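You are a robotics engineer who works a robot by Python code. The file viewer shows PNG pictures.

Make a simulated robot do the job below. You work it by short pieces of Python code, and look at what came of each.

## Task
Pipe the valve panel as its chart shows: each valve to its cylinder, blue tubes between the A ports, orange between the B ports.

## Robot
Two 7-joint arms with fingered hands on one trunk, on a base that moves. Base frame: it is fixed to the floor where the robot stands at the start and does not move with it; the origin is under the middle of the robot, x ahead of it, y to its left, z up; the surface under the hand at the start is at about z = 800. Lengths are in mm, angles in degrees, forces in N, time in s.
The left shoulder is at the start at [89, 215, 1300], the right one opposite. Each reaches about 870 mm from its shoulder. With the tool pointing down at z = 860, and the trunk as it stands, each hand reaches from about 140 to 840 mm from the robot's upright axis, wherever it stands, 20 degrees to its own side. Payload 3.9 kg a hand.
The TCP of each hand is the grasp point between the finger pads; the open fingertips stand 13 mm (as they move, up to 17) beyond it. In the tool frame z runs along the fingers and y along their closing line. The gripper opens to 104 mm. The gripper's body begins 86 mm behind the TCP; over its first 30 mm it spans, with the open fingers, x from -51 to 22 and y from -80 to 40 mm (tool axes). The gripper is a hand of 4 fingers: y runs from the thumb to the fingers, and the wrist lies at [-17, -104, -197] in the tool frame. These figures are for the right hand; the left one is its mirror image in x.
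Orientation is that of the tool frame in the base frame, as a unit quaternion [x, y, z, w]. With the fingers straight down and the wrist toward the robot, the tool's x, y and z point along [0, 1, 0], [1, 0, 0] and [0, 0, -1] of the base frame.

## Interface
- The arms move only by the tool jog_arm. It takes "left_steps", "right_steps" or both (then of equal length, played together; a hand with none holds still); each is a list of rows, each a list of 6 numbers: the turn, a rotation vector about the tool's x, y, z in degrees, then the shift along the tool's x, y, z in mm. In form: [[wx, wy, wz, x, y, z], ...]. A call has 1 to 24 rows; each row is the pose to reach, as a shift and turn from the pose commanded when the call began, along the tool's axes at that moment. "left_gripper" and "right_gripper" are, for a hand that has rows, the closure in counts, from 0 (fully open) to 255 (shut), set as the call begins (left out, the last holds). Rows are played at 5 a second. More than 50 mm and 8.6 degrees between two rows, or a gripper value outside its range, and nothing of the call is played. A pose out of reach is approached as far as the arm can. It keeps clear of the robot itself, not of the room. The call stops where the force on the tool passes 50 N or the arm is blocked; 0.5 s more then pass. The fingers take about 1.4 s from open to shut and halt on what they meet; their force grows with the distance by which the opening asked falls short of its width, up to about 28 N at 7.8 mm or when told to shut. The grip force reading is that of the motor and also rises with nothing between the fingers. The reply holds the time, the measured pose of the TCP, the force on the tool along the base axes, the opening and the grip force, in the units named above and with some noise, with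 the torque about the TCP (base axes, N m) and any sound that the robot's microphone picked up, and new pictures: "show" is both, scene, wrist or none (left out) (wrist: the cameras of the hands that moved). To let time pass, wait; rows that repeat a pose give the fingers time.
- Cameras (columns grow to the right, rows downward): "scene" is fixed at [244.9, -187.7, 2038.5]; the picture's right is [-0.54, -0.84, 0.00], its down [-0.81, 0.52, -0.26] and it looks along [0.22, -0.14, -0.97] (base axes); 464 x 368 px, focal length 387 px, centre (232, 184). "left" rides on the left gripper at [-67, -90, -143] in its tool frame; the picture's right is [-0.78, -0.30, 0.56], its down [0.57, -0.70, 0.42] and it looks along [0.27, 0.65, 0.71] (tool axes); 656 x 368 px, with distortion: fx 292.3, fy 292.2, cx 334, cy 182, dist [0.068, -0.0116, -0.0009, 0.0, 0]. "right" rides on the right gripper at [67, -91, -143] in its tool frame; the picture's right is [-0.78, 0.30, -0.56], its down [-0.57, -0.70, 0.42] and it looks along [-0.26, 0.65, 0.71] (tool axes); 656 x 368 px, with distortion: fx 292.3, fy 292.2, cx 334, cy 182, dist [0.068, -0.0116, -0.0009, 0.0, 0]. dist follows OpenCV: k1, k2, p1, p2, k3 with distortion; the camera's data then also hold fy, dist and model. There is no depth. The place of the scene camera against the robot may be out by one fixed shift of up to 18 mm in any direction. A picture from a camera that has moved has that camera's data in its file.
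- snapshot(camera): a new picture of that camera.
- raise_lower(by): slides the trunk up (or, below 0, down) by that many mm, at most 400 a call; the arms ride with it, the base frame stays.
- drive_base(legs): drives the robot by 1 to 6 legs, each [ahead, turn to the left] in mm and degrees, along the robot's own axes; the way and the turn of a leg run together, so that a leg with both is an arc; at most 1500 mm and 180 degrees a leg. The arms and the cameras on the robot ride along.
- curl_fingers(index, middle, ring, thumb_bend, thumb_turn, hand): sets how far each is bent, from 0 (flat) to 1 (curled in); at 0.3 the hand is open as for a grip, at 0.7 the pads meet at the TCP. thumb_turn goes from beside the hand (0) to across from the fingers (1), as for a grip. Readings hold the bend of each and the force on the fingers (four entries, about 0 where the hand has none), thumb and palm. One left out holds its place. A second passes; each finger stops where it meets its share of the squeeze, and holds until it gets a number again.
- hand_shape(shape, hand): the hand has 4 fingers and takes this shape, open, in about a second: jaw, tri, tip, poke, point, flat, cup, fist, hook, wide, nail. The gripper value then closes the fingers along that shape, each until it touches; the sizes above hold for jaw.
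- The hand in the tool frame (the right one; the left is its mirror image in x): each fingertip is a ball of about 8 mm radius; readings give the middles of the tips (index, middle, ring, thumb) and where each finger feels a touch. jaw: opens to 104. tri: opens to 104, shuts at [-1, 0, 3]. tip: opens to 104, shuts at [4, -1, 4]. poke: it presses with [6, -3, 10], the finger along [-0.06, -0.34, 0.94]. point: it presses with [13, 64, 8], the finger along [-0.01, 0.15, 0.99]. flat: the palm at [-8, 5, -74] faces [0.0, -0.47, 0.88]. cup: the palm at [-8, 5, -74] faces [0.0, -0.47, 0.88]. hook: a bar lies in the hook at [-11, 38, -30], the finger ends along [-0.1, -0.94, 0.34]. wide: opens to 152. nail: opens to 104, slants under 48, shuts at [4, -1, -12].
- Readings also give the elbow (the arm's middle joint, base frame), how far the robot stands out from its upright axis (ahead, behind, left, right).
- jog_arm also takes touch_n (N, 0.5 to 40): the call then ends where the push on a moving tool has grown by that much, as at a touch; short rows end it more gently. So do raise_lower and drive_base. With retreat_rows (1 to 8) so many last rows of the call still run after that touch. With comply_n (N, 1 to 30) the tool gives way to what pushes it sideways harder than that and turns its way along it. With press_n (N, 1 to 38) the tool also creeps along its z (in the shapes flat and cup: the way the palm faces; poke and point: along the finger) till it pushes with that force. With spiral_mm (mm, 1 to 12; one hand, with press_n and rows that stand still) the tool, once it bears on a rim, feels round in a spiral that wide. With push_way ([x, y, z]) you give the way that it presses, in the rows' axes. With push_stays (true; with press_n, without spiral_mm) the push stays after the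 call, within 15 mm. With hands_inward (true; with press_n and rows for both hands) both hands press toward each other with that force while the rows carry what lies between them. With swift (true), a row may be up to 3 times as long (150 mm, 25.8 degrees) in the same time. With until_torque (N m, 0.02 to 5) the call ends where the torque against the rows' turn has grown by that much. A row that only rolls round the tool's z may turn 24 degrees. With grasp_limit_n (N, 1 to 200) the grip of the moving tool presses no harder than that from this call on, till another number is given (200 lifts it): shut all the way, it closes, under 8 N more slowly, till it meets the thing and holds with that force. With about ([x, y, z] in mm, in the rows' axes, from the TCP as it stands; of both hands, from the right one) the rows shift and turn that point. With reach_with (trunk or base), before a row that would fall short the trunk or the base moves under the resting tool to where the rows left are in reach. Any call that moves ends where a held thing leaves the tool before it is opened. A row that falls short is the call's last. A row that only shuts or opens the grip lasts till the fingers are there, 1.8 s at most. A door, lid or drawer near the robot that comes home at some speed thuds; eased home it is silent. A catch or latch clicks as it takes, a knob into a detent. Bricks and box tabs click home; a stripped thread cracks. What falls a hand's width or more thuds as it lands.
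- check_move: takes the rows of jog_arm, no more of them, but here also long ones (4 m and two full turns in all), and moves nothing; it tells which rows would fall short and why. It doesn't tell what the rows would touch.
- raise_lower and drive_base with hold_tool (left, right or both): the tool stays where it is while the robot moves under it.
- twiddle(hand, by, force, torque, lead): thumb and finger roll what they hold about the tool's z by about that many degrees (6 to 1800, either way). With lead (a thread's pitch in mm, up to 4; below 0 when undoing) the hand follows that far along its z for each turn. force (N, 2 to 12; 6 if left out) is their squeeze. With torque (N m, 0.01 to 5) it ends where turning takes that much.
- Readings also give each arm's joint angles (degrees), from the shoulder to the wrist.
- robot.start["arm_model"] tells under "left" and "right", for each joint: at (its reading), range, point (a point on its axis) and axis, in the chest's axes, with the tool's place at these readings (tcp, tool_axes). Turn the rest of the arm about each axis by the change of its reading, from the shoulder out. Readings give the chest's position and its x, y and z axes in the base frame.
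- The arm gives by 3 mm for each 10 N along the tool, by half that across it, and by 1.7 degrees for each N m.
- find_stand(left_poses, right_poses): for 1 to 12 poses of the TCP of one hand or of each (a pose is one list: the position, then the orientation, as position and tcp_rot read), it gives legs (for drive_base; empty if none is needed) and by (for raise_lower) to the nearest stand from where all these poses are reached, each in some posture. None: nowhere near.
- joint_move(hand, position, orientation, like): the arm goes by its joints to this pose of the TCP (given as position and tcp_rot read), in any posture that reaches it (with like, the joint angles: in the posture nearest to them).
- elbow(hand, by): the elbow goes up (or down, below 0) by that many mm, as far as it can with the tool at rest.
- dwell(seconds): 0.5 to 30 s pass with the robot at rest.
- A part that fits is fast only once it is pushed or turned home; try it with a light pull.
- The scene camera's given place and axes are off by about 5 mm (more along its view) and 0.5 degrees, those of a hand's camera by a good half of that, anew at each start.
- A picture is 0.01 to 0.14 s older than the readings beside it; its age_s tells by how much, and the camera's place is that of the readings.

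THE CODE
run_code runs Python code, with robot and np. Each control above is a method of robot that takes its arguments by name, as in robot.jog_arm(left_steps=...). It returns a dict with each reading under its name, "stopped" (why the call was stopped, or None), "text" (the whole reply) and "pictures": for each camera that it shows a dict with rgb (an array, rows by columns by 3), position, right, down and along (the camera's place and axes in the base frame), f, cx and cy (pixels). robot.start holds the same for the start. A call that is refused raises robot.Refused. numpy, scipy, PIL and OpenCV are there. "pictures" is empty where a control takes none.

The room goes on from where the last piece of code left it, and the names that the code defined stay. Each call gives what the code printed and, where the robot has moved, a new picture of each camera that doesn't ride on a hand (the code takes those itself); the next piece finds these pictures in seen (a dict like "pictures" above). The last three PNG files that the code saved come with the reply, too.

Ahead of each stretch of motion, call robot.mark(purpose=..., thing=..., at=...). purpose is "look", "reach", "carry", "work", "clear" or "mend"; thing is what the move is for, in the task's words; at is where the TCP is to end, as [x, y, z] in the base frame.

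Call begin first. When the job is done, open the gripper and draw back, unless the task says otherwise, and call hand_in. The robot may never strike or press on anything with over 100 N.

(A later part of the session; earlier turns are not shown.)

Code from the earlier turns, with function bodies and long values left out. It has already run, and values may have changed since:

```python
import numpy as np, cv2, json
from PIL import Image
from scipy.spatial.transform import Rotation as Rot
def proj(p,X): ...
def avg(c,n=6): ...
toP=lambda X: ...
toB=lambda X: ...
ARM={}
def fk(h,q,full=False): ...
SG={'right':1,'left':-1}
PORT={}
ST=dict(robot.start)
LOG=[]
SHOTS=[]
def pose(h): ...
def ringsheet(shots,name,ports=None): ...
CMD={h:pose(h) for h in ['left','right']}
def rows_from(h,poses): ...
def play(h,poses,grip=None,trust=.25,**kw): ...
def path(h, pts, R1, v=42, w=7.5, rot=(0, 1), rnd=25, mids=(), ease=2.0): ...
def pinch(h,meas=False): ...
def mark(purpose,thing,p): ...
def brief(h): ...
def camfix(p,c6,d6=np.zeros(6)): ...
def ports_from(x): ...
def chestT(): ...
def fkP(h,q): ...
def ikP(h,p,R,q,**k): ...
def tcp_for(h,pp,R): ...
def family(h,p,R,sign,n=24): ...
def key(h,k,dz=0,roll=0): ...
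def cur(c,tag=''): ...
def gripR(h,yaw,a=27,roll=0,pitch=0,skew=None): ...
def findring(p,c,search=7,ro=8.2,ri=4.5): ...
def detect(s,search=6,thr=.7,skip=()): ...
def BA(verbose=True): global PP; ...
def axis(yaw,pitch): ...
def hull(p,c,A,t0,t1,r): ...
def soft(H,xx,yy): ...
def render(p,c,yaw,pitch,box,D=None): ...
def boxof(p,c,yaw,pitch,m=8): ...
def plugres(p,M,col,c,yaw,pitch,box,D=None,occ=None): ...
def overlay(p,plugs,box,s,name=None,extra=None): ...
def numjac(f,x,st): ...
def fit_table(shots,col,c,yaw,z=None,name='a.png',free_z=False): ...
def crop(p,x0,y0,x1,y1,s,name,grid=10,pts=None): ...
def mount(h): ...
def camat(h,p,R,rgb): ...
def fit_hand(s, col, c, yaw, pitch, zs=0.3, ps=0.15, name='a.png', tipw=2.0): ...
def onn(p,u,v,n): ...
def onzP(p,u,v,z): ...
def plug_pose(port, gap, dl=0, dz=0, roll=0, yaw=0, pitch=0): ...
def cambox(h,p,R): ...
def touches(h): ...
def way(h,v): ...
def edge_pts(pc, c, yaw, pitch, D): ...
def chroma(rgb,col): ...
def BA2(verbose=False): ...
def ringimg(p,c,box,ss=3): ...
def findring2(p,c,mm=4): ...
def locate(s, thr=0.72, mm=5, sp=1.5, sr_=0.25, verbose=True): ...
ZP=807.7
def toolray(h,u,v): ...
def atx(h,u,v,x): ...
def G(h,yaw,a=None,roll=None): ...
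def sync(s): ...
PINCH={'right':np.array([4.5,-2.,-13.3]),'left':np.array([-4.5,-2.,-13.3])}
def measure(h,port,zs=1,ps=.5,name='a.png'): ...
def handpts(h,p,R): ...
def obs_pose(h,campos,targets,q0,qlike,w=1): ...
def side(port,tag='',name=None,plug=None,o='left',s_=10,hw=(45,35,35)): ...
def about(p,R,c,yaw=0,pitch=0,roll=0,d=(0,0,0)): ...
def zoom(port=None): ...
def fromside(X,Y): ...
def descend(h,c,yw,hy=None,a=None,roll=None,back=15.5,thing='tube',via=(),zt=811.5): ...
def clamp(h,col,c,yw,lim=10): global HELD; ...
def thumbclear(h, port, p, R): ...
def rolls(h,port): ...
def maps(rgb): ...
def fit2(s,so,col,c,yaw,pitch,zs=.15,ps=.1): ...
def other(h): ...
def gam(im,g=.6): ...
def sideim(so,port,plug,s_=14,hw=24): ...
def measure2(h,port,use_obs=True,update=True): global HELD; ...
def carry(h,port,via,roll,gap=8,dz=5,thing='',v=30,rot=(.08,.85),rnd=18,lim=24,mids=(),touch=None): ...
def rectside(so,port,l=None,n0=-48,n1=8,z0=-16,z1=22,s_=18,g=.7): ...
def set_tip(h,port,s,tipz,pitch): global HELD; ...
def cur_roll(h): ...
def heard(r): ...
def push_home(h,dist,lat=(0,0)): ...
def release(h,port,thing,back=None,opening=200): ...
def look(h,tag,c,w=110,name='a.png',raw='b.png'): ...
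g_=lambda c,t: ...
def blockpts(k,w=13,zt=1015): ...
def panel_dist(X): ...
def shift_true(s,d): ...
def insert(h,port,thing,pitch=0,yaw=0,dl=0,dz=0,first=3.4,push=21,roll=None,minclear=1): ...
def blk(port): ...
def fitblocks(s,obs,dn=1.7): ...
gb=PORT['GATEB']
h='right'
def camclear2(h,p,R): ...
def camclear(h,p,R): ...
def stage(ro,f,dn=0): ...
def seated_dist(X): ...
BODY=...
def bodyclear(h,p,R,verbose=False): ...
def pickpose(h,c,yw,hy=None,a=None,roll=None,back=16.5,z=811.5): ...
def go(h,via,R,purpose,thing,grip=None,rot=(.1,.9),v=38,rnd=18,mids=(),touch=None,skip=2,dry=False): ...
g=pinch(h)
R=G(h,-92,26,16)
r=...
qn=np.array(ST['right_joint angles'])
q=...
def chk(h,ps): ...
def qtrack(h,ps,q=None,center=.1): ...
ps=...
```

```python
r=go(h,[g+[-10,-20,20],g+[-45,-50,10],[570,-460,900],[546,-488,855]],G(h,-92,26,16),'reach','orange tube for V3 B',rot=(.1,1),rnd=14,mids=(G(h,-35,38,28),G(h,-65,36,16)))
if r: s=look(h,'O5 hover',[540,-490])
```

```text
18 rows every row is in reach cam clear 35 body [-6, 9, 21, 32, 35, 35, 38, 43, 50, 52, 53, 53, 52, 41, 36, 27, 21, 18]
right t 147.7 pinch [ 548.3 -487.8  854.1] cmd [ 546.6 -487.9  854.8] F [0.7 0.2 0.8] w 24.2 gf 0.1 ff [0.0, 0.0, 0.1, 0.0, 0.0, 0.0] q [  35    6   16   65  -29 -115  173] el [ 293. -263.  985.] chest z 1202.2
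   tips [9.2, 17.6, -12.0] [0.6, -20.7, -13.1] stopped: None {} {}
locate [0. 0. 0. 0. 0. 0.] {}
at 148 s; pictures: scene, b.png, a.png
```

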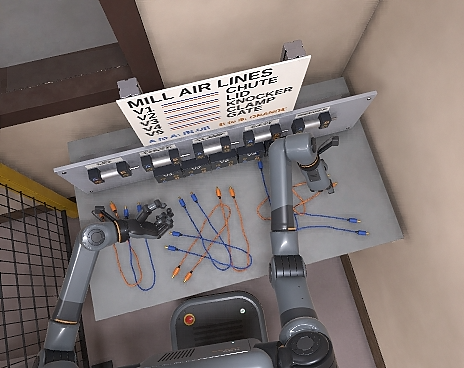

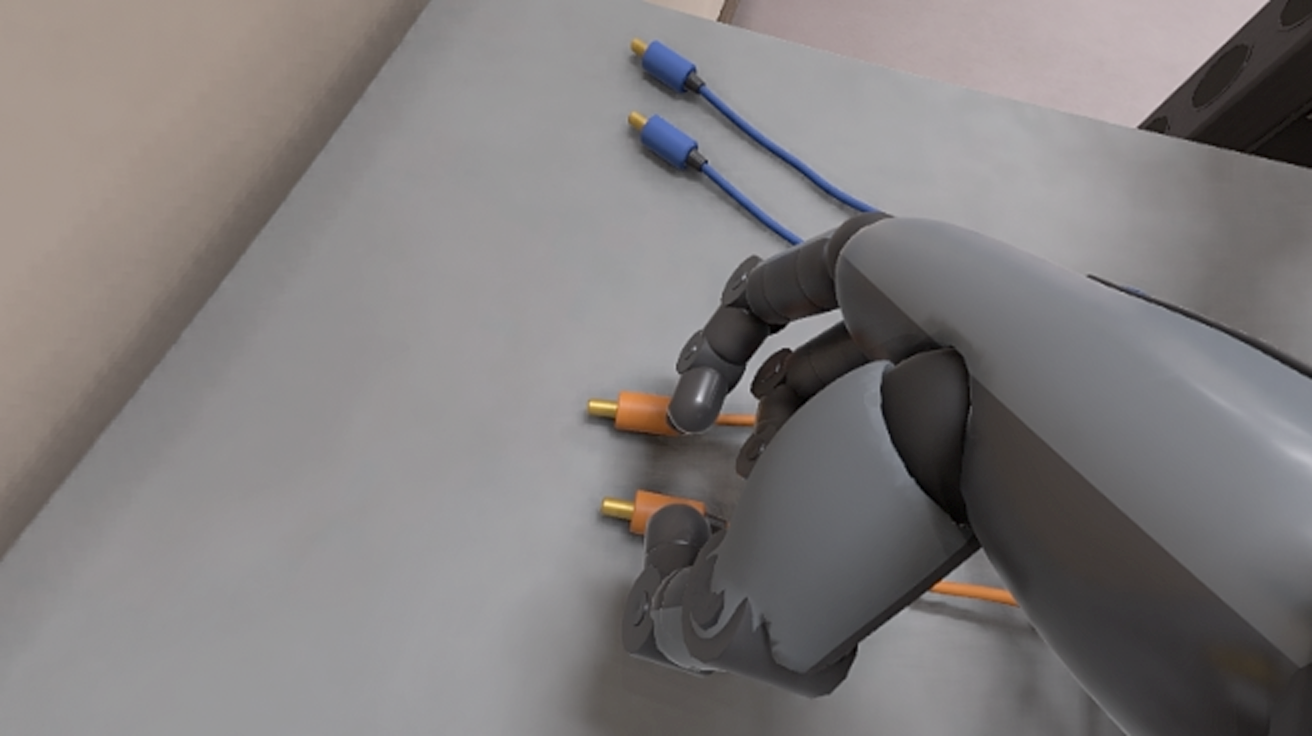

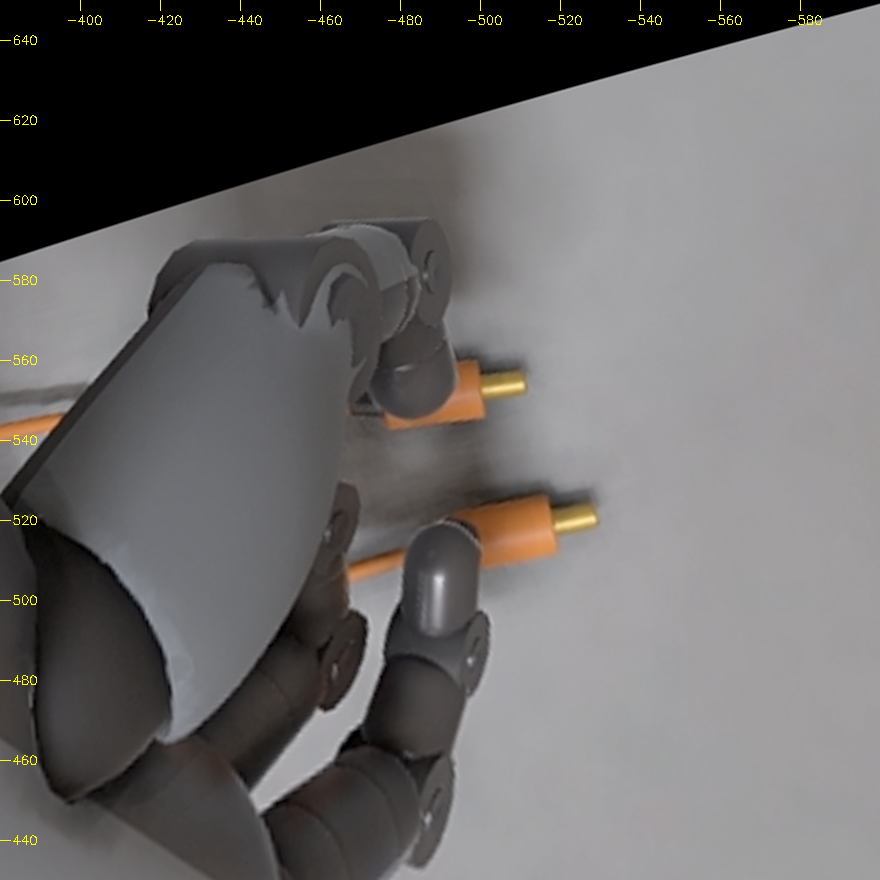

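```python
pm,Rm=pose(h); print((pm-CMD[h][0]).round(1),np.degrees(Rot.from_matrix(Rm@CMD[h][1].T).as_rotvec()).round(2)); 
print([L['text'][:200] for L in LOG[-1:]])
s['cmd']=(pm,Rm); locate(s,verbose=False); s['pc']=s['pk']
ca,ya=fit_table([s],'O',[553,-500],-84,name='a.png'); print(ca,ya)
cb,yb=fit_table([s],'O',[519,-517.5],-78,name='b.png'); print(cb,yb)
for hy in(-96,-92,-90):
  for ro in (12,16):
    p_,R_=pickpose(h,ca,ya,hy=hy,a=26,roll=ro); print(hy,ro,end=' '); bodyclear(h,p_,R_,True); print('   ',chk(h,[(p_+[0,0,20],R_),(p_,R_)])[:80])
```

```text
[ 1.8  0.2 -0.6] [ 0.02 -0.39 -0.07]
['t: 147.7\nleft_position: [531.0, -163.0, 937.5]\nleft_tcp_rot: [0.244, -0.628, 0.719, 0.17]\nleft_ft_force: [0.2, 0.1, 1.2]\nleft_wrist_torque: [0.01, -0.01, -0.02]\nleft_gripper_width: 19.4\nleft_grip_forc']
[ 554.9  -500.74  807.7 ] -75.06414362302658
[ 522.25 -518.1   807.7 ] -80.1519266842686
-96 12 plugs wrist 2 | panel wrist -8 | bench rPIP -1 | cam-plugs 127 cam-panel 33 wrist [ 628. -393.  985.]
    every row is in reach
-96 16 plugs wrist 5 | panel wrist 4 | bench rPIP -4 | cam-plugs 129 cam-panel 46 wrist [ 616. -391.  989.]
    every row is in reach
-92 12 plugs wrist -1 | panel wrist -1 | bench rPIP -1 | cam-plugs 123 cam-panel 33 wrist [ 621. -387.  985.]
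    every row is in reach
-92 16 plugs wrist 4 | panel wrist 11 | bench rPIP -4 | cam-plugs 125 cam-panel 45 wrist [ 609. -387.  989.]
    every row is in reach
-90 12 plugs wrist -2 | panel wrist 3 | bench rPIP -1 | cam-plugs 121 cam-panel 33 wrist [ 618. -385.  985.]
    every row is in reach
-90 16 plugs wrist 4 | panel wrist 15 | bench rPIP -4 | cam-plugs 124 cam-panel 45 wrist [ 606. -385.  989.]
    every row is in reach
at 148 s; pictures: scene, a.png, b.png
```

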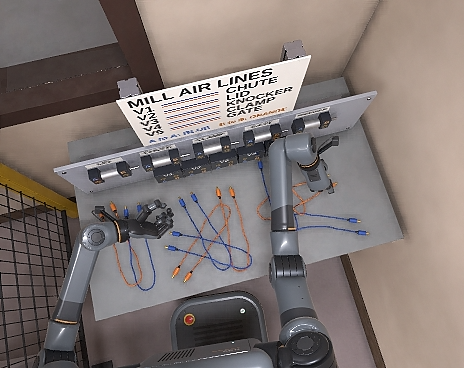

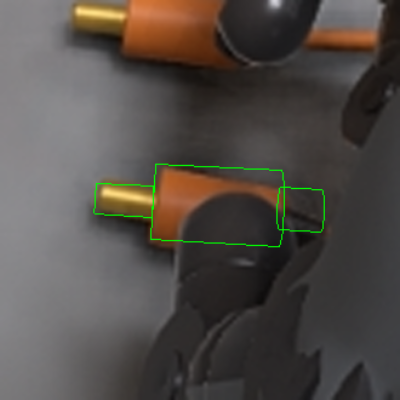

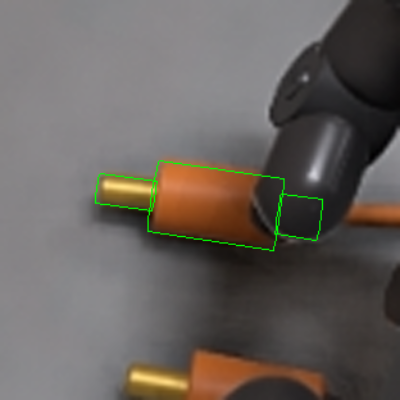

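```python
so=cur('left','wrist'); locate(so,thr=.75,verbose=False); sc=cur('scene','wrist')
W=pm+Rm@np.array([-17,-104,-197.]); print(W)
an=np.linspace(0,2*np.pi,24); 
circ=W+46*np.stack([np.cos(an),0*an,np.sin(an)],1); circ2=W+46*np.stack([np.cos(an),np.sin(an),0*an],1)
q=proj(so['pk'],toB(W)); print(q)
im=gam(crop(so['p'],300,230,520,368,5,None,grid=0,pts=proj(so['pk'],toB(np.vstack([circ,W])))))[::-1,::-1]
im2=crop(sc['p'],260,110,340,200,8,None,grid=0,pts=proj(sc['p'],toB(np.vstack([circ2,W,gb-[33,0,0]]))))
Image.fromarray(np.ascontiguousarray(im)).save('a.png'); Image.fromarray(im2).save('b.png')
for a in (22,24,26):
    p_,R_=pickpose(h,np.array([555.3,-500.5]),-83,hy=-94,a=a,roll=16); print(a,end=' '); bodyclear(h,p_,R_,True)
    for ro in (5,11,20):
        R2=G(h,-13,a,ro); p2=tcp_for(h,PORT['V3B']+[-13,0,3.5],R2); print('   V3B ro',ro,'cam %.0f'%camclear(h,p2,R2),end='')
    print()
```

```text
[ 605.41 -390.1  1032.46]
[390.93 335.2 ]
22 plugs wrist 15 | panel wrist 7 | bench rPIP -1 | cam-plugs 136 cam-panel 44 wrist [ 613. -399.  996.]
   V3B ro 5 cam -7   V3B ro 11 cam 5   V3B ro 20 cam 13
24 plugs wrist 9 | panel wrist 6 | bench rPIP -2 | cam-plugs 131 cam-panel 43 wrist [ 614. -394.  993.]
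   V3B ro 5 cam -8   V3B ro 11 cam 8   V3B ro 20 cam 16
26 plugs wrist 3 | panel wrist 5 | bench rPIP -4 | cam-plugs 126 cam-panel 43 wrist [ 615. -388.  989.]
   V3B ro 5 cam -9   V3B ro 11 cam 7   V3B ro 20 cam 17
at 148 s; pictures: a.png, b.png
```

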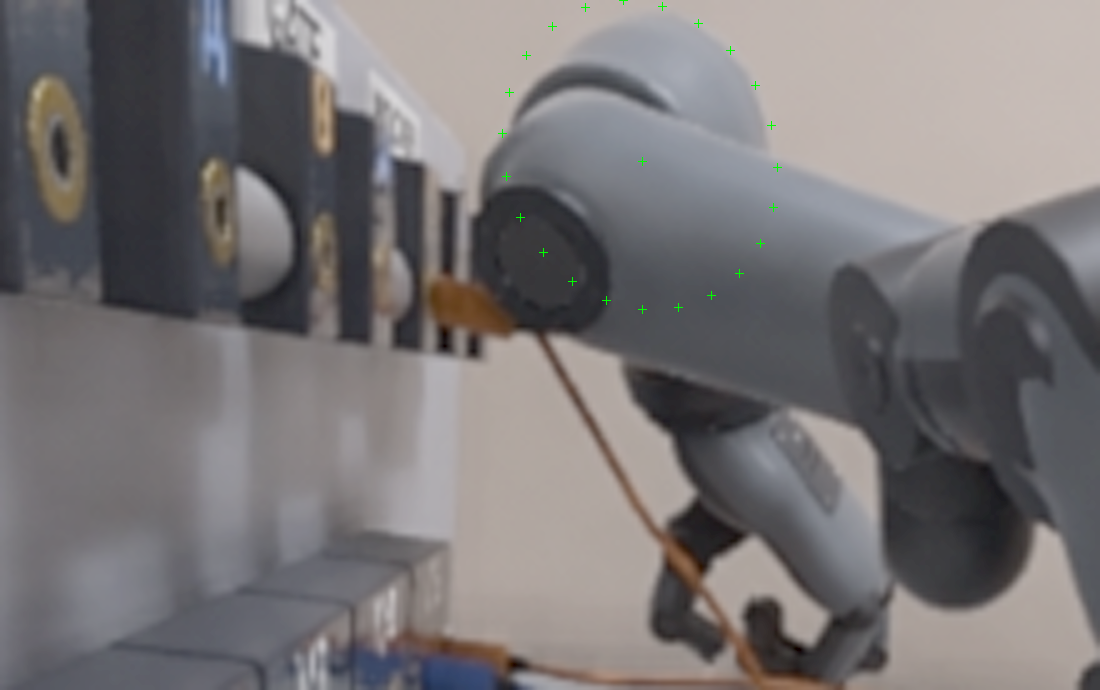

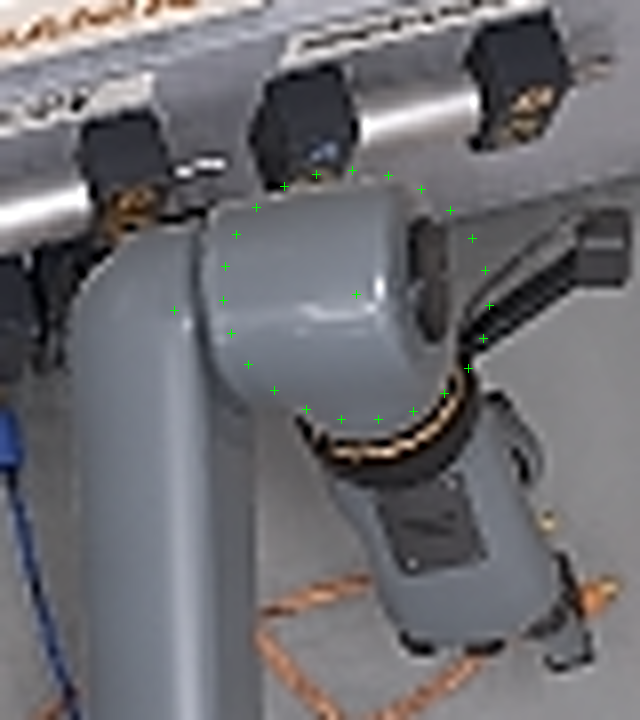

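```python
def armaxes(h,q):
    c,A=chestT(); p,R,pts,axs=fk(h,q,True); return c+pts@A.T,axs@A.T
qn=np.array(ST['right_joint angles']); pts,axs=armaxes(h,qn); print(pts.round(),axs.round(2))
W=pm+Rm@np.array([-17,-104,-197.]); a6=axs[5]; print('W',W)
ds=np.arange(-100,101,10); line=W+ds[:,None]*a6
El=toP(ST['right_elbow']); fa=np.array([W+(El-W)*f for f in np.linspace(0,1,8)])
im=gam(crop(so['p'],300,230,520,368,5,None,grid=0,pts=proj(so['pk'],toB(np.vstack([line])))))[::-1,::-1]
im2=crop(sc['p'],250,110,350,300,5,None,grid=0,pts=proj(sc['p'],toB(np.vstack([line,fa]))))
Image.fromarray(np.ascontiguousarray(im)).save('a.png'); Image.fromarray(im2).save('b.png')
```

```text
[[ 102. -154. 1202.]
 [ 106. -224. 1206.]
 [ 154. -233. 1134.]
 [ 289. -261.  983.]
 [ 399. -286.  970.]
 [ 605. -391. 1032.]
 [ 584. -409.  985.]] [[-0.1  -0.95  0.3 ]
 [-0.84 -0.08 -0.54]
 [ 0.55 -0.11 -0.83]
 [-0.23 -0.97 -0.02]
 [ 0.96 -0.23  0.15]
 [-0.27 -0.85  0.45]
 [-0.38 -0.34 -0.86]]
W [ 605.41 -390.1  1032.46]
at 148 s; pictures: a.png, b.png
```

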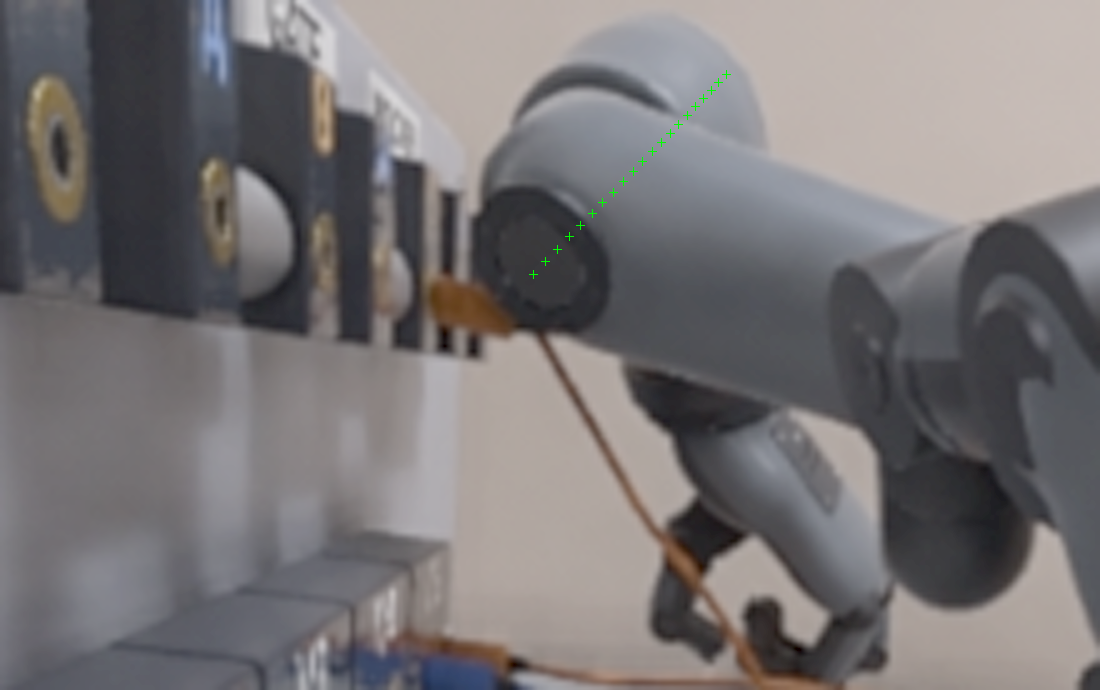

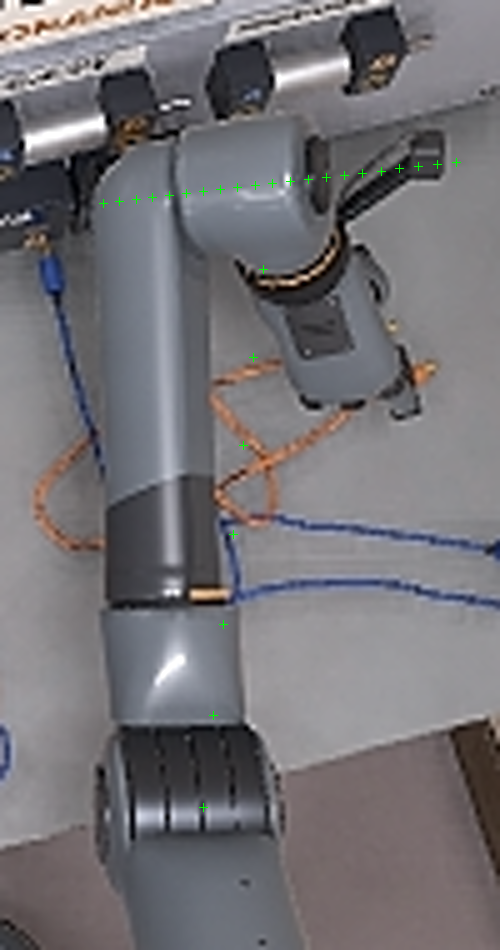

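```python
print('left axes',armaxes('left',np.array(ST['left_joint angles']))[1][5].round(2))
FSG={'right':-1,'left':None}
def forearm(h,q,p=None,R=None):
    pts,axs=armaxes(h,q); W=pts[5] if p is None else p+R@(np.array([-17,-104,-197.])*[SG[h],1,1]); a6=axs[5]*FSG[h]; a5=axs[4]*np.sign(axs[4]@(pts[5]-pts[3]))
    return np.array([np.r_[W+a6*d+a5*e,r_] for d,e,r_ in [(-15,0,38),(15,0,38),(45,0,36),(62,0,34),(76,0,25),(64,-40,35),(66,-80,36),(68,-130,37),(68,-190,38)]])
def armclear(h,q,p=None,R=None,verbose=False):
    F=forearm(h,q,p,R); d1=seated_dist(F[:,:3])-F[:,3]; d2=panel_dist(F[:,:3])-F[:,3]
    if verbose: print('arm-plugs %.0f (#%d) arm-panel %.0f (#%d)'%(d1.min(),d1.argmin(),d2.min(),d2.argmin()),'end',F[3,:3].round(),end=' ')
    return min(d1.min(),d2.min())
armclear(h,qn,pm,Rm,True); print()
ca=np.array([555.3,-500.5,ZP]); ya=-83
for nm,c,yw,hys in [('a',ca,ya,(-85,-78,-72,-66)),('b',cb,yb,(-92,-86,-80))]:
  for hy in hys:
    for a,ro in ((24,16),):
        p_,R_=pickpose(h,c,yw,hy=hy,a=a,roll=ro); print(nm,hy,a,ro,end=' ')
        for ce in(0,.1):
            q,e=ikP(h,p_,R_,qn,it=40,center=ce); armclear(h,q,p_,R_,True); print('q',q[4:].round(),round(e),end=' | ')
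        print(chk(h,[(p_+[0,0,35],R_),(p_,R_)])[:60])
```

```text
left axes [ 0.26  0.42 -0.87]
arm-plugs -8 (#3) arm-panel 10 (#3) end [ 622. -337. 1004.] 
a -85 24 16 arm-plugs -11 (#2) arm-panel 20 (#3) end [ 612. -331.  965.] q [ -27. -108.  169.] 0 | arm-plugs -17 (#3) arm-panel 11 (#3) end [ 621. -335.  963.] q [ -51. -100.  160.] 0 | every row is in reach
a -78 24 16 arm-plugs 1 (#2) arm-panel 32 (#3) end [ 600. -327.  964.] q [ -27. -107.  162.] 0 | arm-plugs -6 (#3) arm-panel 24 (#3) end [ 608. -331.  962.] q [-49. -99. 154.] 0 | every row is in reach
a -72 24 16 arm-plugs 12 (#2) arm-panel 44 (#3) end [ 589. -325.  963.] q [ -27. -105.  157.] 0 | arm-plugs 5 (#3) arm-panel 35 (#3) end [ 597. -328.  962.] q [-47. -98. 148.] 0 | every row is in reach
a -66 24 16 arm-plugs 24 (#2) arm-panel 55 (#3) end [ 577. -323.  962.] q [ -26. -104.  152.] 0 | arm-plugs 16 (#3) arm-panel 46 (#3) end [ 586. -327.  962.] q [-44. -97. 143.] 0 | every row is in reach
b -92 24 16 arm-plugs 8 (#3) arm-panel 38 (#3) end [ 595. -356.  966.] q [ -27. -111.  171.] 0 | arm-plugs 3 (#3) arm-panel 29 (#3) end [ 604. -362.  963.] q [ -54. -101.  161.] 0 | every row is in reach
b -86 24 16 arm-plugs 17 (#3) arm-panel 48 (#3) end [ 584. -351.  964.] q [ -27. -110.  166.] 0 | arm-plugs 10 (#3) arm-panel 39 (#3) end [ 593. -357.  963.] q [ -52. -100.  156.] 0 | every row is in reach
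b -80 24 16 arm-plugs 27 (#3) arm-panel 59 (#3) end [ 573. -347.  963.] q [ -27. -108.  161.] 0 | arm-plugs 19 (#3) arm-panel 50 (#3) end [ 583. -352.  962.] q [-50. -99. 151.] 0 | every row is in reach
at 148 s; pictures: scene
```

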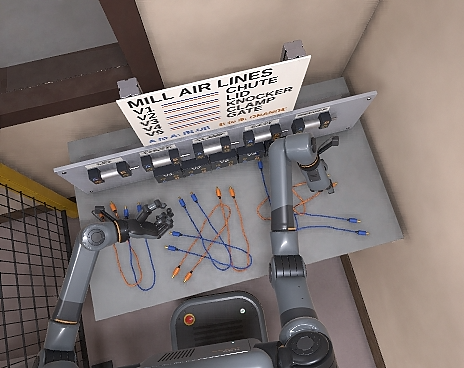

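```python
for a in (2,8,12):
  for hy,ro in((-95,13),(-90,13)):
    p_,R_=pickpose(h,ca,ya,hy=hy,a=a,roll=ro); print(a,hy,ro,end=' ')
    for ce in(0,.1):
        q,e=ikP(h,p_,R_,qn,it=40,center=ce); armclear(h,q,p_,R_,True); print('q',q[4:].round(),round(e),end=' | ')
    print(chk(h,[(p_+[0,0,35],R_),(p_,R_)])[:60]); print('     ',end=''); bodyclear(h,p_,R_,True)
print()
for a in (2,8,12):
  for ro in (11,30,45,60):
    R2=Rot.from_euler('x',ro-11,degrees=True).as_matrix()@G(h,-13,a,11); p2=tcp_for(h,PORT['KNOCKERB']+[-15,0,3.5],R2)
    q,e=ikP(h,p2,R2,np.array([38,45,-14,86,71,-105,141.]),it=60,center=.1); print(a,ro,q.round().astype(int),round(e),end=' '); armclear(h,q,p2,R2,True); bodyclear(h,p2,R2,True)
```

```text
2 -95 13 arm-plugs 23 (#5) arm-panel -6 (#3) end [ 638. -405. 1002.] q [ -18. -114.  161.] 5 | arm-plugs 18 (#5) arm-panel -12 (#3) end [ 644. -409.  999.] q [ -43. -109.  154.] 0 | every row is in reach
     plugs wrist 76 | panel wrist 8 | bench iDIP 4 | cam-plugs 182 cam-panel 56 wrist [ 614. -461. 1013.]
2 -90 13 arm-plugs 19 (#4) arm-panel -3 (#3) end [ 635. -400. 1001.] q [ -18. -114.  156.] 5 | arm-plugs 15 (#5) arm-panel -9 (#3) end [ 641. -404.  998.] q [ -42. -109.  149.] 0 | every row is in reach
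     plugs wrist 72 | panel wrist 12 | bench iDIP 4 | cam-plugs 177 cam-panel 49 wrist [ 612. -456. 1013.]
8 -95 13 arm-plugs 4 (#4) arm-panel -3 (#3) end [ 637. -386.  995.] q [ -18. -114.  166.] 1 | arm-plugs 2 (#5) arm-panel -12 (#3) end [ 644. -390.  992.] q [ -46. -107.  158.] 0 | every row is in reach
     plugs wrist 57 | panel wrist 7 | bench iDIP 5 | cam-plugs 173 cam-panel 47 wrist [ 616. -443. 1009.]
8 -90 13 arm-plugs -1 (#4) arm-panel 3 (#3) end [ 632. -381.  993.] q [ -18. -114.  162.] 0 | arm-plugs 1 (#5) arm-panel -6 (#3) end [ 640. -385.  990.] q [ -45. -107.  153.] 0 | every row is in reach
     plugs wrist 53 | panel wrist 9 | bench iDIP 5 | cam-plugs 167 cam-panel 41 wrist [ 612. -437. 1009.]
12 -95 13 arm-plugs -10 (#4) arm-panel -1 (#2) end [ 637. -374.  988.] q [ -20. -113.  169.] 0 | arm-plugs -7 (#5) arm-panel -7 (#2) end [ 644. -378.  985.] q [ -48. -106.  161.] 0 | every row is in reach
     plugs wrist 44 | panel wrist 2 | bench iDIP 5 | cam-plugs 162 cam-panel 43 wrist [ 618. -430. 1005.]
12 -90 13 arm-plugs -14 (#4) arm-panel 4 (#3) end [ 631. -369.  987.] q [ -20. -113.  164.] 0 | arm-plugs -11 (#4) arm-panel -3 (#4) end [ 639. -373.  984.] q [ -47. -105.  156.] 0 | every row is in reach
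     plugs wrist 41 | panel wrist 7 | bench iDIP 5 | cam-plugs 157 cam-panel 38 wrist [ 613. -425. 1005.]

2 11 [  58   62  -54   77   58 -101  121] 0 arm-plugs 140 (#3) arm-panel 22 (#0) end [ 619. -367. 1155.] plugs thIP 98 | panel thIP 3 | bench iDIP 175 | cam-plugs 173 cam-panel 28 wrist [ 638. -420. 1180.]
2 30 [ 59  62 -50  68  74 -97 111] 0 arm-plugs 185 (#3) arm-panel 24 (#0) end [ 629. -428. 1185.] plugs thIP 106 | panel thD 6 | bench iDIP 166 | cam-plugs 211 cam-panel 82 wrist [ 638. -489. 1192.]
2 45 [ 60  59 -44  54  83 -99 101] 0 arm-plugs 215 (#5) arm-panel 26 (#1) end [ 640. -482. 1193.] plugs thIP 115 | panel thIP 4 | bench iPIP 155 | cam-plugs 237 cam-panel 74 wrist [ 638. -543. 1185.]
2 60 [  71   48  -45   21   89 -103   83] 1 arm-plugs 230 (#6) arm-panel 9 (#3) end [ 659. -540. 1186.] plugs thD 125 | panel thIP 1 | bench iPIP 144 | cam-plugs 259 cam-panel 57 wrist [ 638. -594. 1164.]
8 11 [ 52  62 -48  83  52 -99 125] 0 arm-plugs 137 (#3) arm-panel 40 (#0) end [ 600. -363. 1149.] plugs thIP 97 | panel thIP 3 | bench iDIP 175 | cam-plugs 173 cam-panel 25 wrist [ 620. -415. 1176.]
8 30 [ 54  65 -45  75  72 -94 118] 0 arm-plugs 181 (#3) arm-panel 42 (#0) end [ 608. -423. 1181.] plugs thIP 106 | panel thD 6 | bench iDIP 166 | cam-plugs 212 cam-panel 83 wrist [ 620. -483. 1190.]
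8 45 [ 54  63 -40  64  83 -95 109] 0 arm-plugs 214 (#3) arm-panel 44 (#0) end [ 617. -476. 1192.] plugs thIP 114 | panel thD 4 | bench iPIP 156 | cam-plugs 239 cam-panel 81 wrist [ 620. -537. 1184.]
8 60 [  57   56  -33   47   88 -100   98] 0 arm-plugs 238 (#6) arm-panel 40 (#3) end [ 629. -531. 1188.] plugs thD 124 | panel thIP 2 | bench iPIP 144 | cam-plugs 261 cam-panel 62 wrist [ 620. -588. 1165.]
12 11 [ 47  62 -43  86  48 -99 127] 0 arm-plugs 135 (#3) arm-panel 52 (#0) end [ 589. -360. 1144.] plugs thIP 97 | panel thIP 4 | bench iDIP 175 | cam-plugs 172 cam-panel 23 wrist [ 608. -412. 1172.]
12 30 [ 50  66 -42  79  69 -93 121] 0 arm-plugs 179 (#3) arm-panel 53 (#0) end [ 595. -419. 1177.] plugs thIP 105 | panel thD 6 | bench iDIP 166 | cam-plugs 212 cam-panel 83 wrist [ 608. -478. 1187.]
12 45 [ 50  65 -38  70  81 -92 114] 0 arm-plugs 211 (#3) arm-panel 55 (#0) end [ 603. -471. 1189.] plugs thIP 114 | panel thD 5 | bench iPIP 156 | cam-plugs 239 cam-panel 84 wrist [ 608. -532. 1183.]
12 60 [ 52  60 -31  55  89 -96 104] 0 arm-plugs 239 (#5) arm-panel 55 (#2) end [ 613. -526. 1188.] plugs thIP 124 | panel thIP 2 | bench iPIP 144 | cam-plugs 262 cam-panel 66 wrist [ 608. -583. 1165.]
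at 148 s; pictures: scene
```

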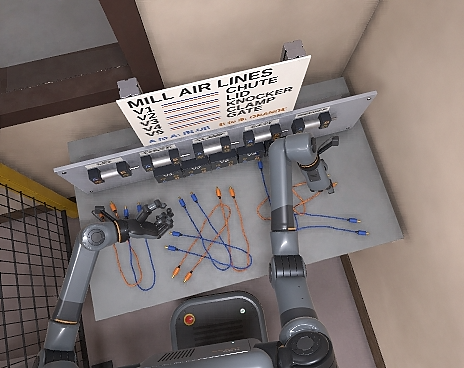

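```python
so['p']=avg('left',10); so['pk']['rgb']=so['p']['rgb']
PORT['tmp']=pinch(h,True)
im=rectside(so,'tmp',n0=-70,n1=70,z0=-25,z1=50,s_=9,g=.55); c=PORT.pop('tmp')
X=pm+BODY[:10,:3]@Rm.T; X[[0,1],:]+=Rm@np.array([0,-7.5,0]); X[[4],:]+=Rm@np.array([0,9,0]); T=pm+np.array(ST['right_fingertips'])@Rm.T
for x,r_ in list(zip(X,BODY[:10,3]))+[(T[0],8),(T[3],8)]:
    o=toP(so['pk']['position']); y=o+(x-o)*(c[1]-o[1])/(x[1]-o[1])
    cv2.circle(im,(int((y[0]-c[0]+70)*9),int((50-(y[2]-c[2]))*9)),int(r_*9),(255,0,0),1)
Image.fromarray(im).save('a.png'); print(c)
```

```text
[ 548.26 -487.78  854.12]
at 148 s; pictures: a.png
```

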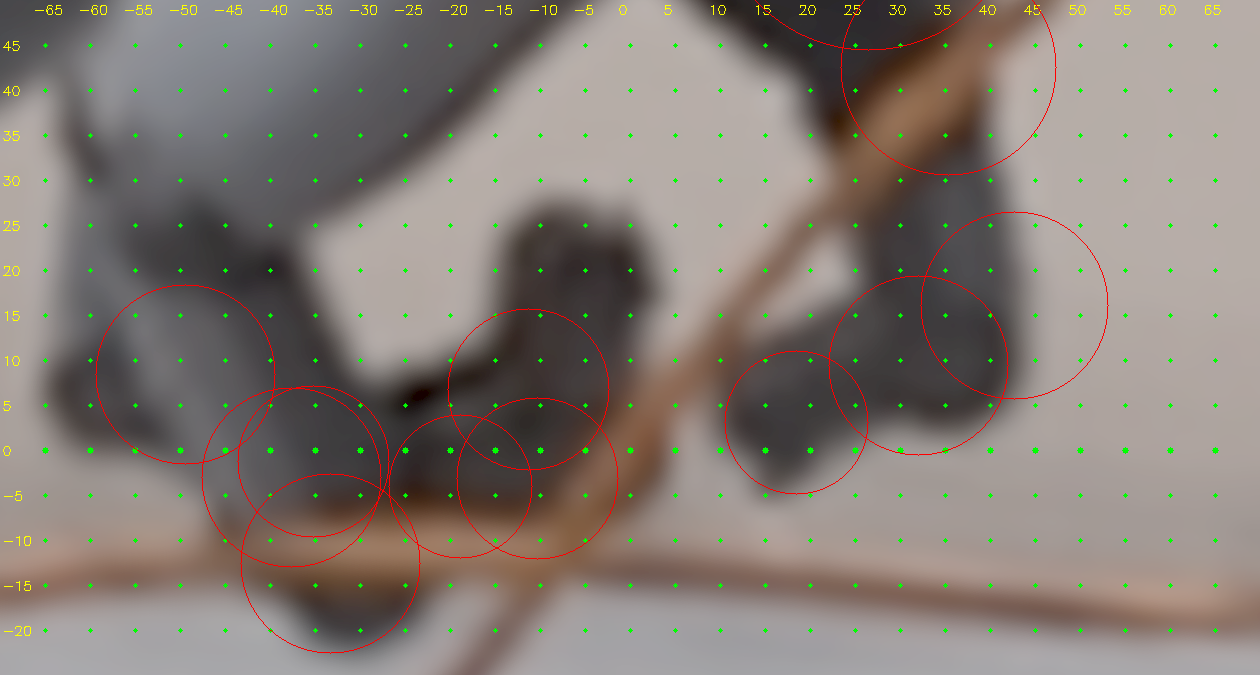

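```python
BODY[0]=[0,-31,-22,10]; BODY[1]=[0,-22,-17,8]
def room(h,ps,ces=(0,)):
    out=[]
    for ce in ces:
        Q=qtrack(h,ps,center=ce); out.append([armclear(h,q[:7],*x) for q,x in zip(Q,ps)])
    return np.min(out,0)
def descend(h,c,yw,hy=None,a=None,roll=None,back=16.5,thing='tube',via=(),zt=811.5,side=0,rot=(0,.7),dry=False,skip=0):
    hy=yw-12*SG[h] if hy is None else hy
    R=G(h,hy,a,roll); A=axis(yw,0); g=np.r_[c[:2],ZP]-back*A[:,0]+side*A[:,1]; g[2]=zt
    ps=path(h,list(via)+[g+[0,0,22],g+[0,0,7]],R,v=20,rnd=6,rot=rot); fin=[(tcp_for(h,g+[0,0,z],R),R) for z in(3.5,1,-1,-2.5)]
    ck=chk(h,ps+fin); ac=room(h,ps+fin).round().astype(int); bc=[round(bodyclear(h,*x)) for x in ps+fin]; print(ck[:150],'arm',ac,'body',bc)
    if dry or 'every row' not in ck or min(ac[skip:])<0 or min(bc[skip:])<0: print('NOT MOVED'); return False
    mark('reach',thing,tcp_for(h,g,R))
    r=play(h,ps,trust=0)
    if r['stopped']: brief(h); return False
    r=play(h,fin,touch_n=2.5,trust=0); brief(h); return True
CMD[h]=(pm-np.array([1.0,0,-.4]),CMD[h][1])
ok=descend(h,cb,yb,hy=-88,a=23,roll=15,thing='orange tube for V3 B',via=[[522,-498,856]],zt=812,side=-1,rot=(0,.45),skip=2)
if ok:
    s=look(h,'O5b down',[530,-500],w=50,raw=None); Image.fromarray(gam(crop(s['p'],270,170,420,300,6,None))).save('b.png')
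```

```text
every row is in reach arm [-7  1  9  8  8  9  9 10 10 11] body [21, 34, 46, 47, 47, 46, 45, 44, 44, 44]
STOP/short: stopped in row 4 (right hand): the force on the tool changed by as much as was asked; the commanded pose now lies on the row's line, as far along as the tool got [1.7 0.8 3.6]
right t 150.6 pinch [ 520.  -501.2  813.1] cmd [ 520.  -501.2  813.1] F [ 0.7 -0.6  1.1] w 22.6 gf 0.1 ff [1.2, 0.0, 0.0, 0.0, 0.0, 0.0] q [  28    5   18   68  -29 -111  166] el [ 262. -259.  964.] chest z 1203.1
   tips [9.2, 17.6, -12.0] [1.5, -20.2, -12.6] stopped: stopped in row 4 (right hand): the force on the tool changed by as much as was asked; the commanded pose now lies on the row's line, as far along as the tool got {'stopped in row 4 (right hand)': "the force on the tool changed by as much as was asked; the commanded pose now lies on the row's line, as far along as the tool got"} {'right_touch': [[4.4, 20.9, -5.4], None, None, None]}
locate [0. 0. 0. 0. 0. 0.] {}
at 151 s; pictures: scene, a.png, b.png
```

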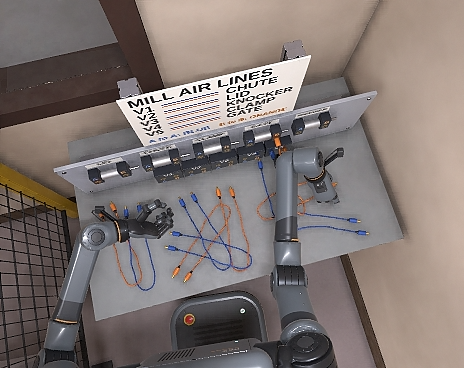

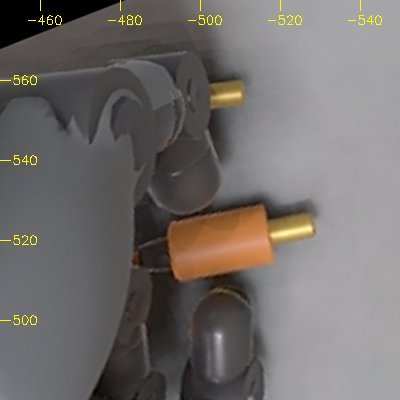

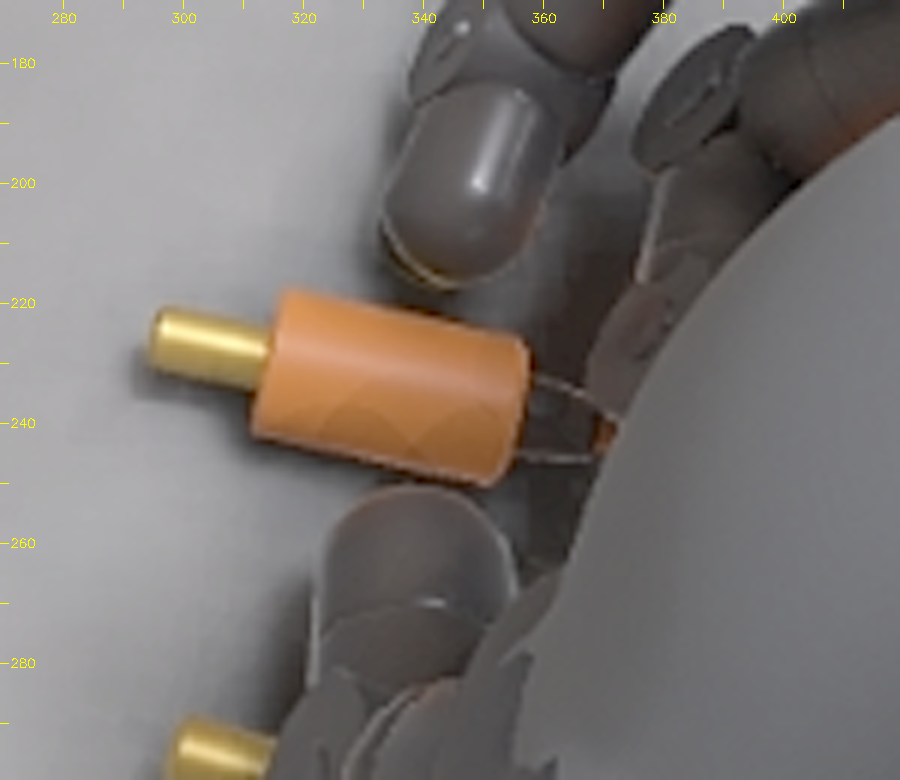

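```python
s=clamp(h,'O',None,None); rolls(h,'V3B')
so=cur('left','gateB check'); locate(so,thr=.75,verbose=False); Image.fromarray(rectside(so,'GATEB')).save('b.png')
```

```text
right t 152.5 pinch [ 520.1 -500.3  811.8] cmd [ 520.1 -500.3  811.8] F [-0.3 -0.8  4.1] w 6.4 gf 9.9 ff [9.3, 0.1, 0.0, 0.1, 8.0, 0.1] q [  28    5   18   68  -29 -110  166] el [ 262. -259.  964.] chest z 1201.4
   tips [7.4, 7.5, -11.6] [-0.5, -15.9, -12.7] stopped: None {} {'right_touch': [[6.7, 3.2, -6.5], None, None, [2.4, -9.2, -7.9]]}
locate [0. 0. 0. 0. 0. 0.] {}
held: pinch z 811.8 c [15.93 -7.17 -2.18] d [ 0.86 -0.26  0.45] pinch in plug axes [-16.1   -2.25   4.12]
-20 cam -8 knuckles 85.8 | -15 cam -11 knuckles 82.5 | -10 cam -4 knuckles 79.4 | -5 cam 9 knuckles 76.8 | 0 cam 10 knuckles 74.6 | 5 cam 11 knuckles 73.0 | 10 cam 11 knuckles 71.8 | 15 cam 11 knuckles 71.3 | 20 cam 11 knuckles 71.4 | 25 cam 10 knuckles 72.0 | 30 cam 8 knuckles 73.2 | 35 cam 2 knuckles 75.0 |
at 153 s; pictures: scene, a.png, b.png
```

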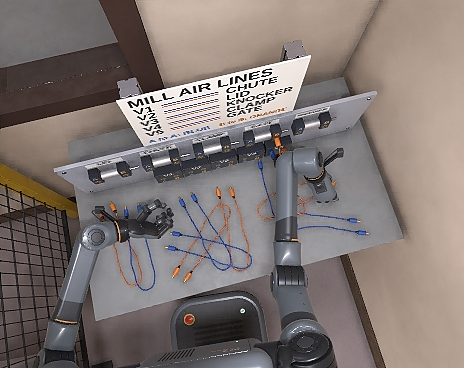

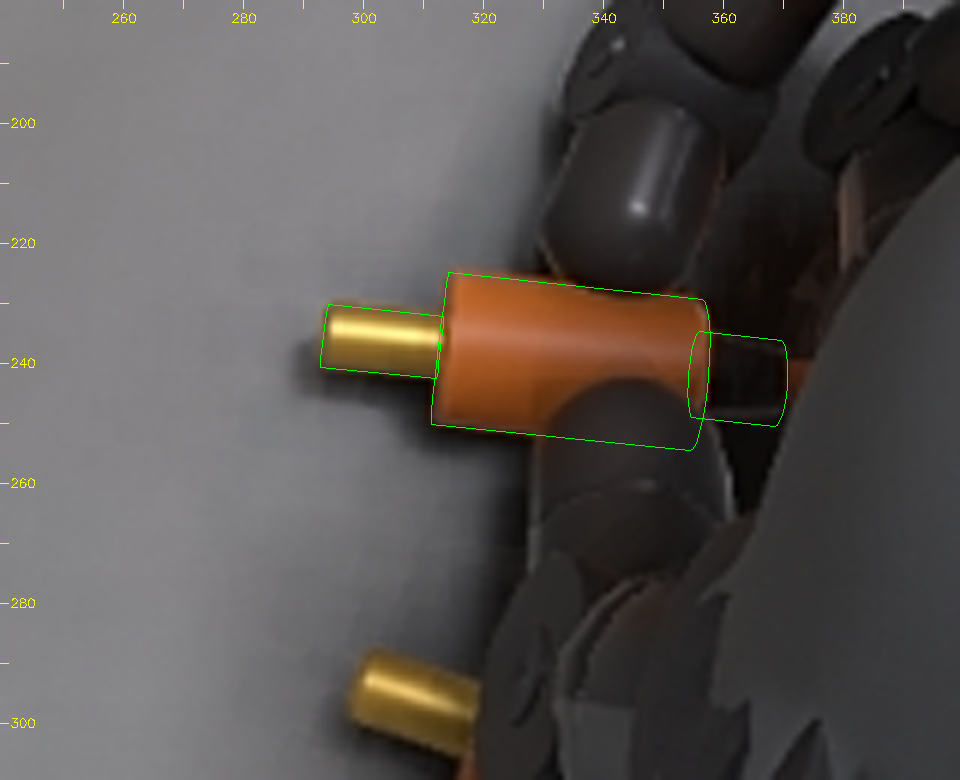

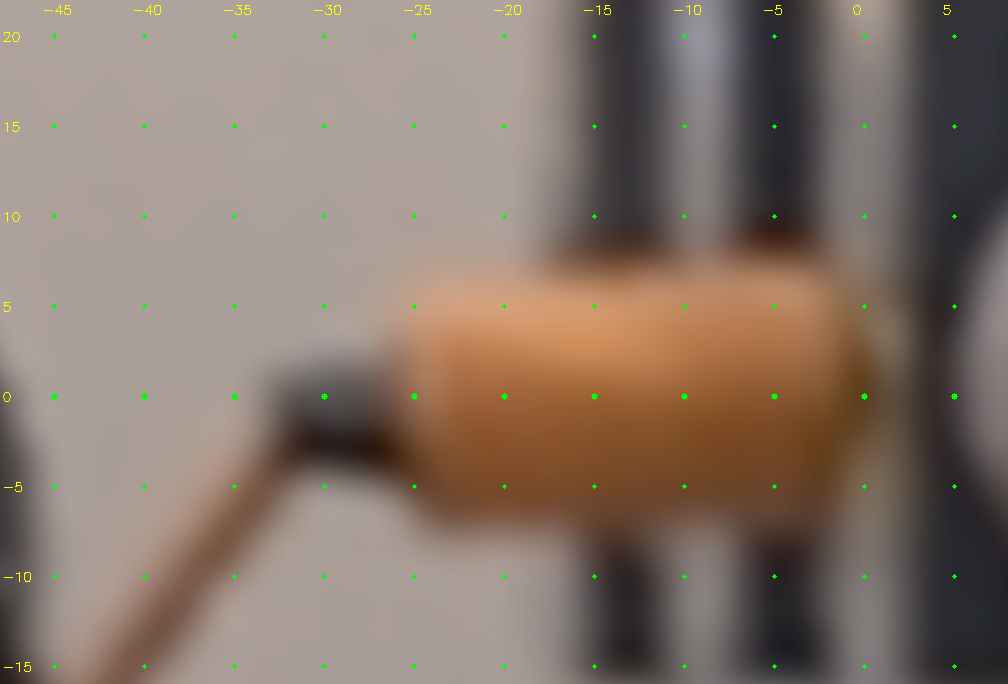

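```python
def carry(h,port,via,roll,gap=8,dz=5,thing='',v=30,rot=(.08,.85),rnd=18,lim=24,mids=(),dry=False,yaw=0,pitch=0,up=(0,0,28),pre=(-16,0,4),minb=0):
    pp,RR=plug_pose(port,gap,dz=dz,roll=roll,yaw=yaw,pitch=pitch); g=pinch(h); e=pp+RR@PINCH[h]
    ps=[(CMD[h][0]+[0,0,z],CMD[h][1]) for z in(3,9)]
    keep=CMD[h]; CMD[h]=ps[-1]; ps+=path(h,[g+np.array(up,float)]+list(via)+[e+np.array(pre,float),e],RR,v=v,rnd=rnd,rot=rot,mids=mids); CMD[h]=keep
    ck=chk(h,ps); cl=min(camclear(h,*x) for x in ps); ac=room(h,ps); bc=[bodyclear(h,*x) for x in ps]
    print(len(ps),'rows',ck[:200],'cam %.0f arm %.0f body %.0f'%(cl,min(ac),min(bc)))
    if dry or 'every row' not in ck or cl<3 or min(ac)<0 or min(bc)<minb: print('NOT MOVED',np.round(ac).astype(int),np.round(bc).astype(int)); return None
    mark('carry',thing,pp)
    r=play(h,ps,grip=255,grasp_limit_n=lim,trust=0); brief(h); return r
r=carry(h,'V3B',[[498,-470,862],[490,-380,880],[510,-270,880],[570,-208,872]],roll=0,thing='orange tube to V3 B',rot=(.06,.8),up=(-5,0,26))
if r: s,c,y,pi=measure2(h,'V3B'); so=SHOTS[-1]; Image.fromarray(rectside(so,'V3B')).save('b.png')
```

```text
19 rows every row is in reach cam 22 arm 8 body 25
STOP/short: None [-140.3 -198.     8.8]
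right t 154.8 pinch [ 490.8 -399.5  875.7] cmd [ 490.8 -399.5  875.7] F [ 0.5  0.5 -0.8] w 3.6 gf 10.9 ff [20.2, 0.0, 0.1, 0.0, 20.2, 0.0] q [  15  -10    8   98  -44 -115  141] el [ 202. -181.  934.] chest z 1202.8
   tips [7.1, 7.2, -11.0] [-1.1, -13.6, -13.4] stopped: None {} {'right_touch': [[3.6, 3.6, -6.4], None, None, [3.4, -9.3, -7.1]]}
locate [0. 0. 0. 0. 0. 0.] {}
obs [-0.65 -1.08  0.9   0.2  -0.05 -0.27] 9
slip [-1.   -0.44 -0.48] -1.6 0.1 | yaw -50.4 pitch 0.2 tip-port [-157.63 -218.05   13.39]
at 155 s; pictures: scene, a.png, b.png
```

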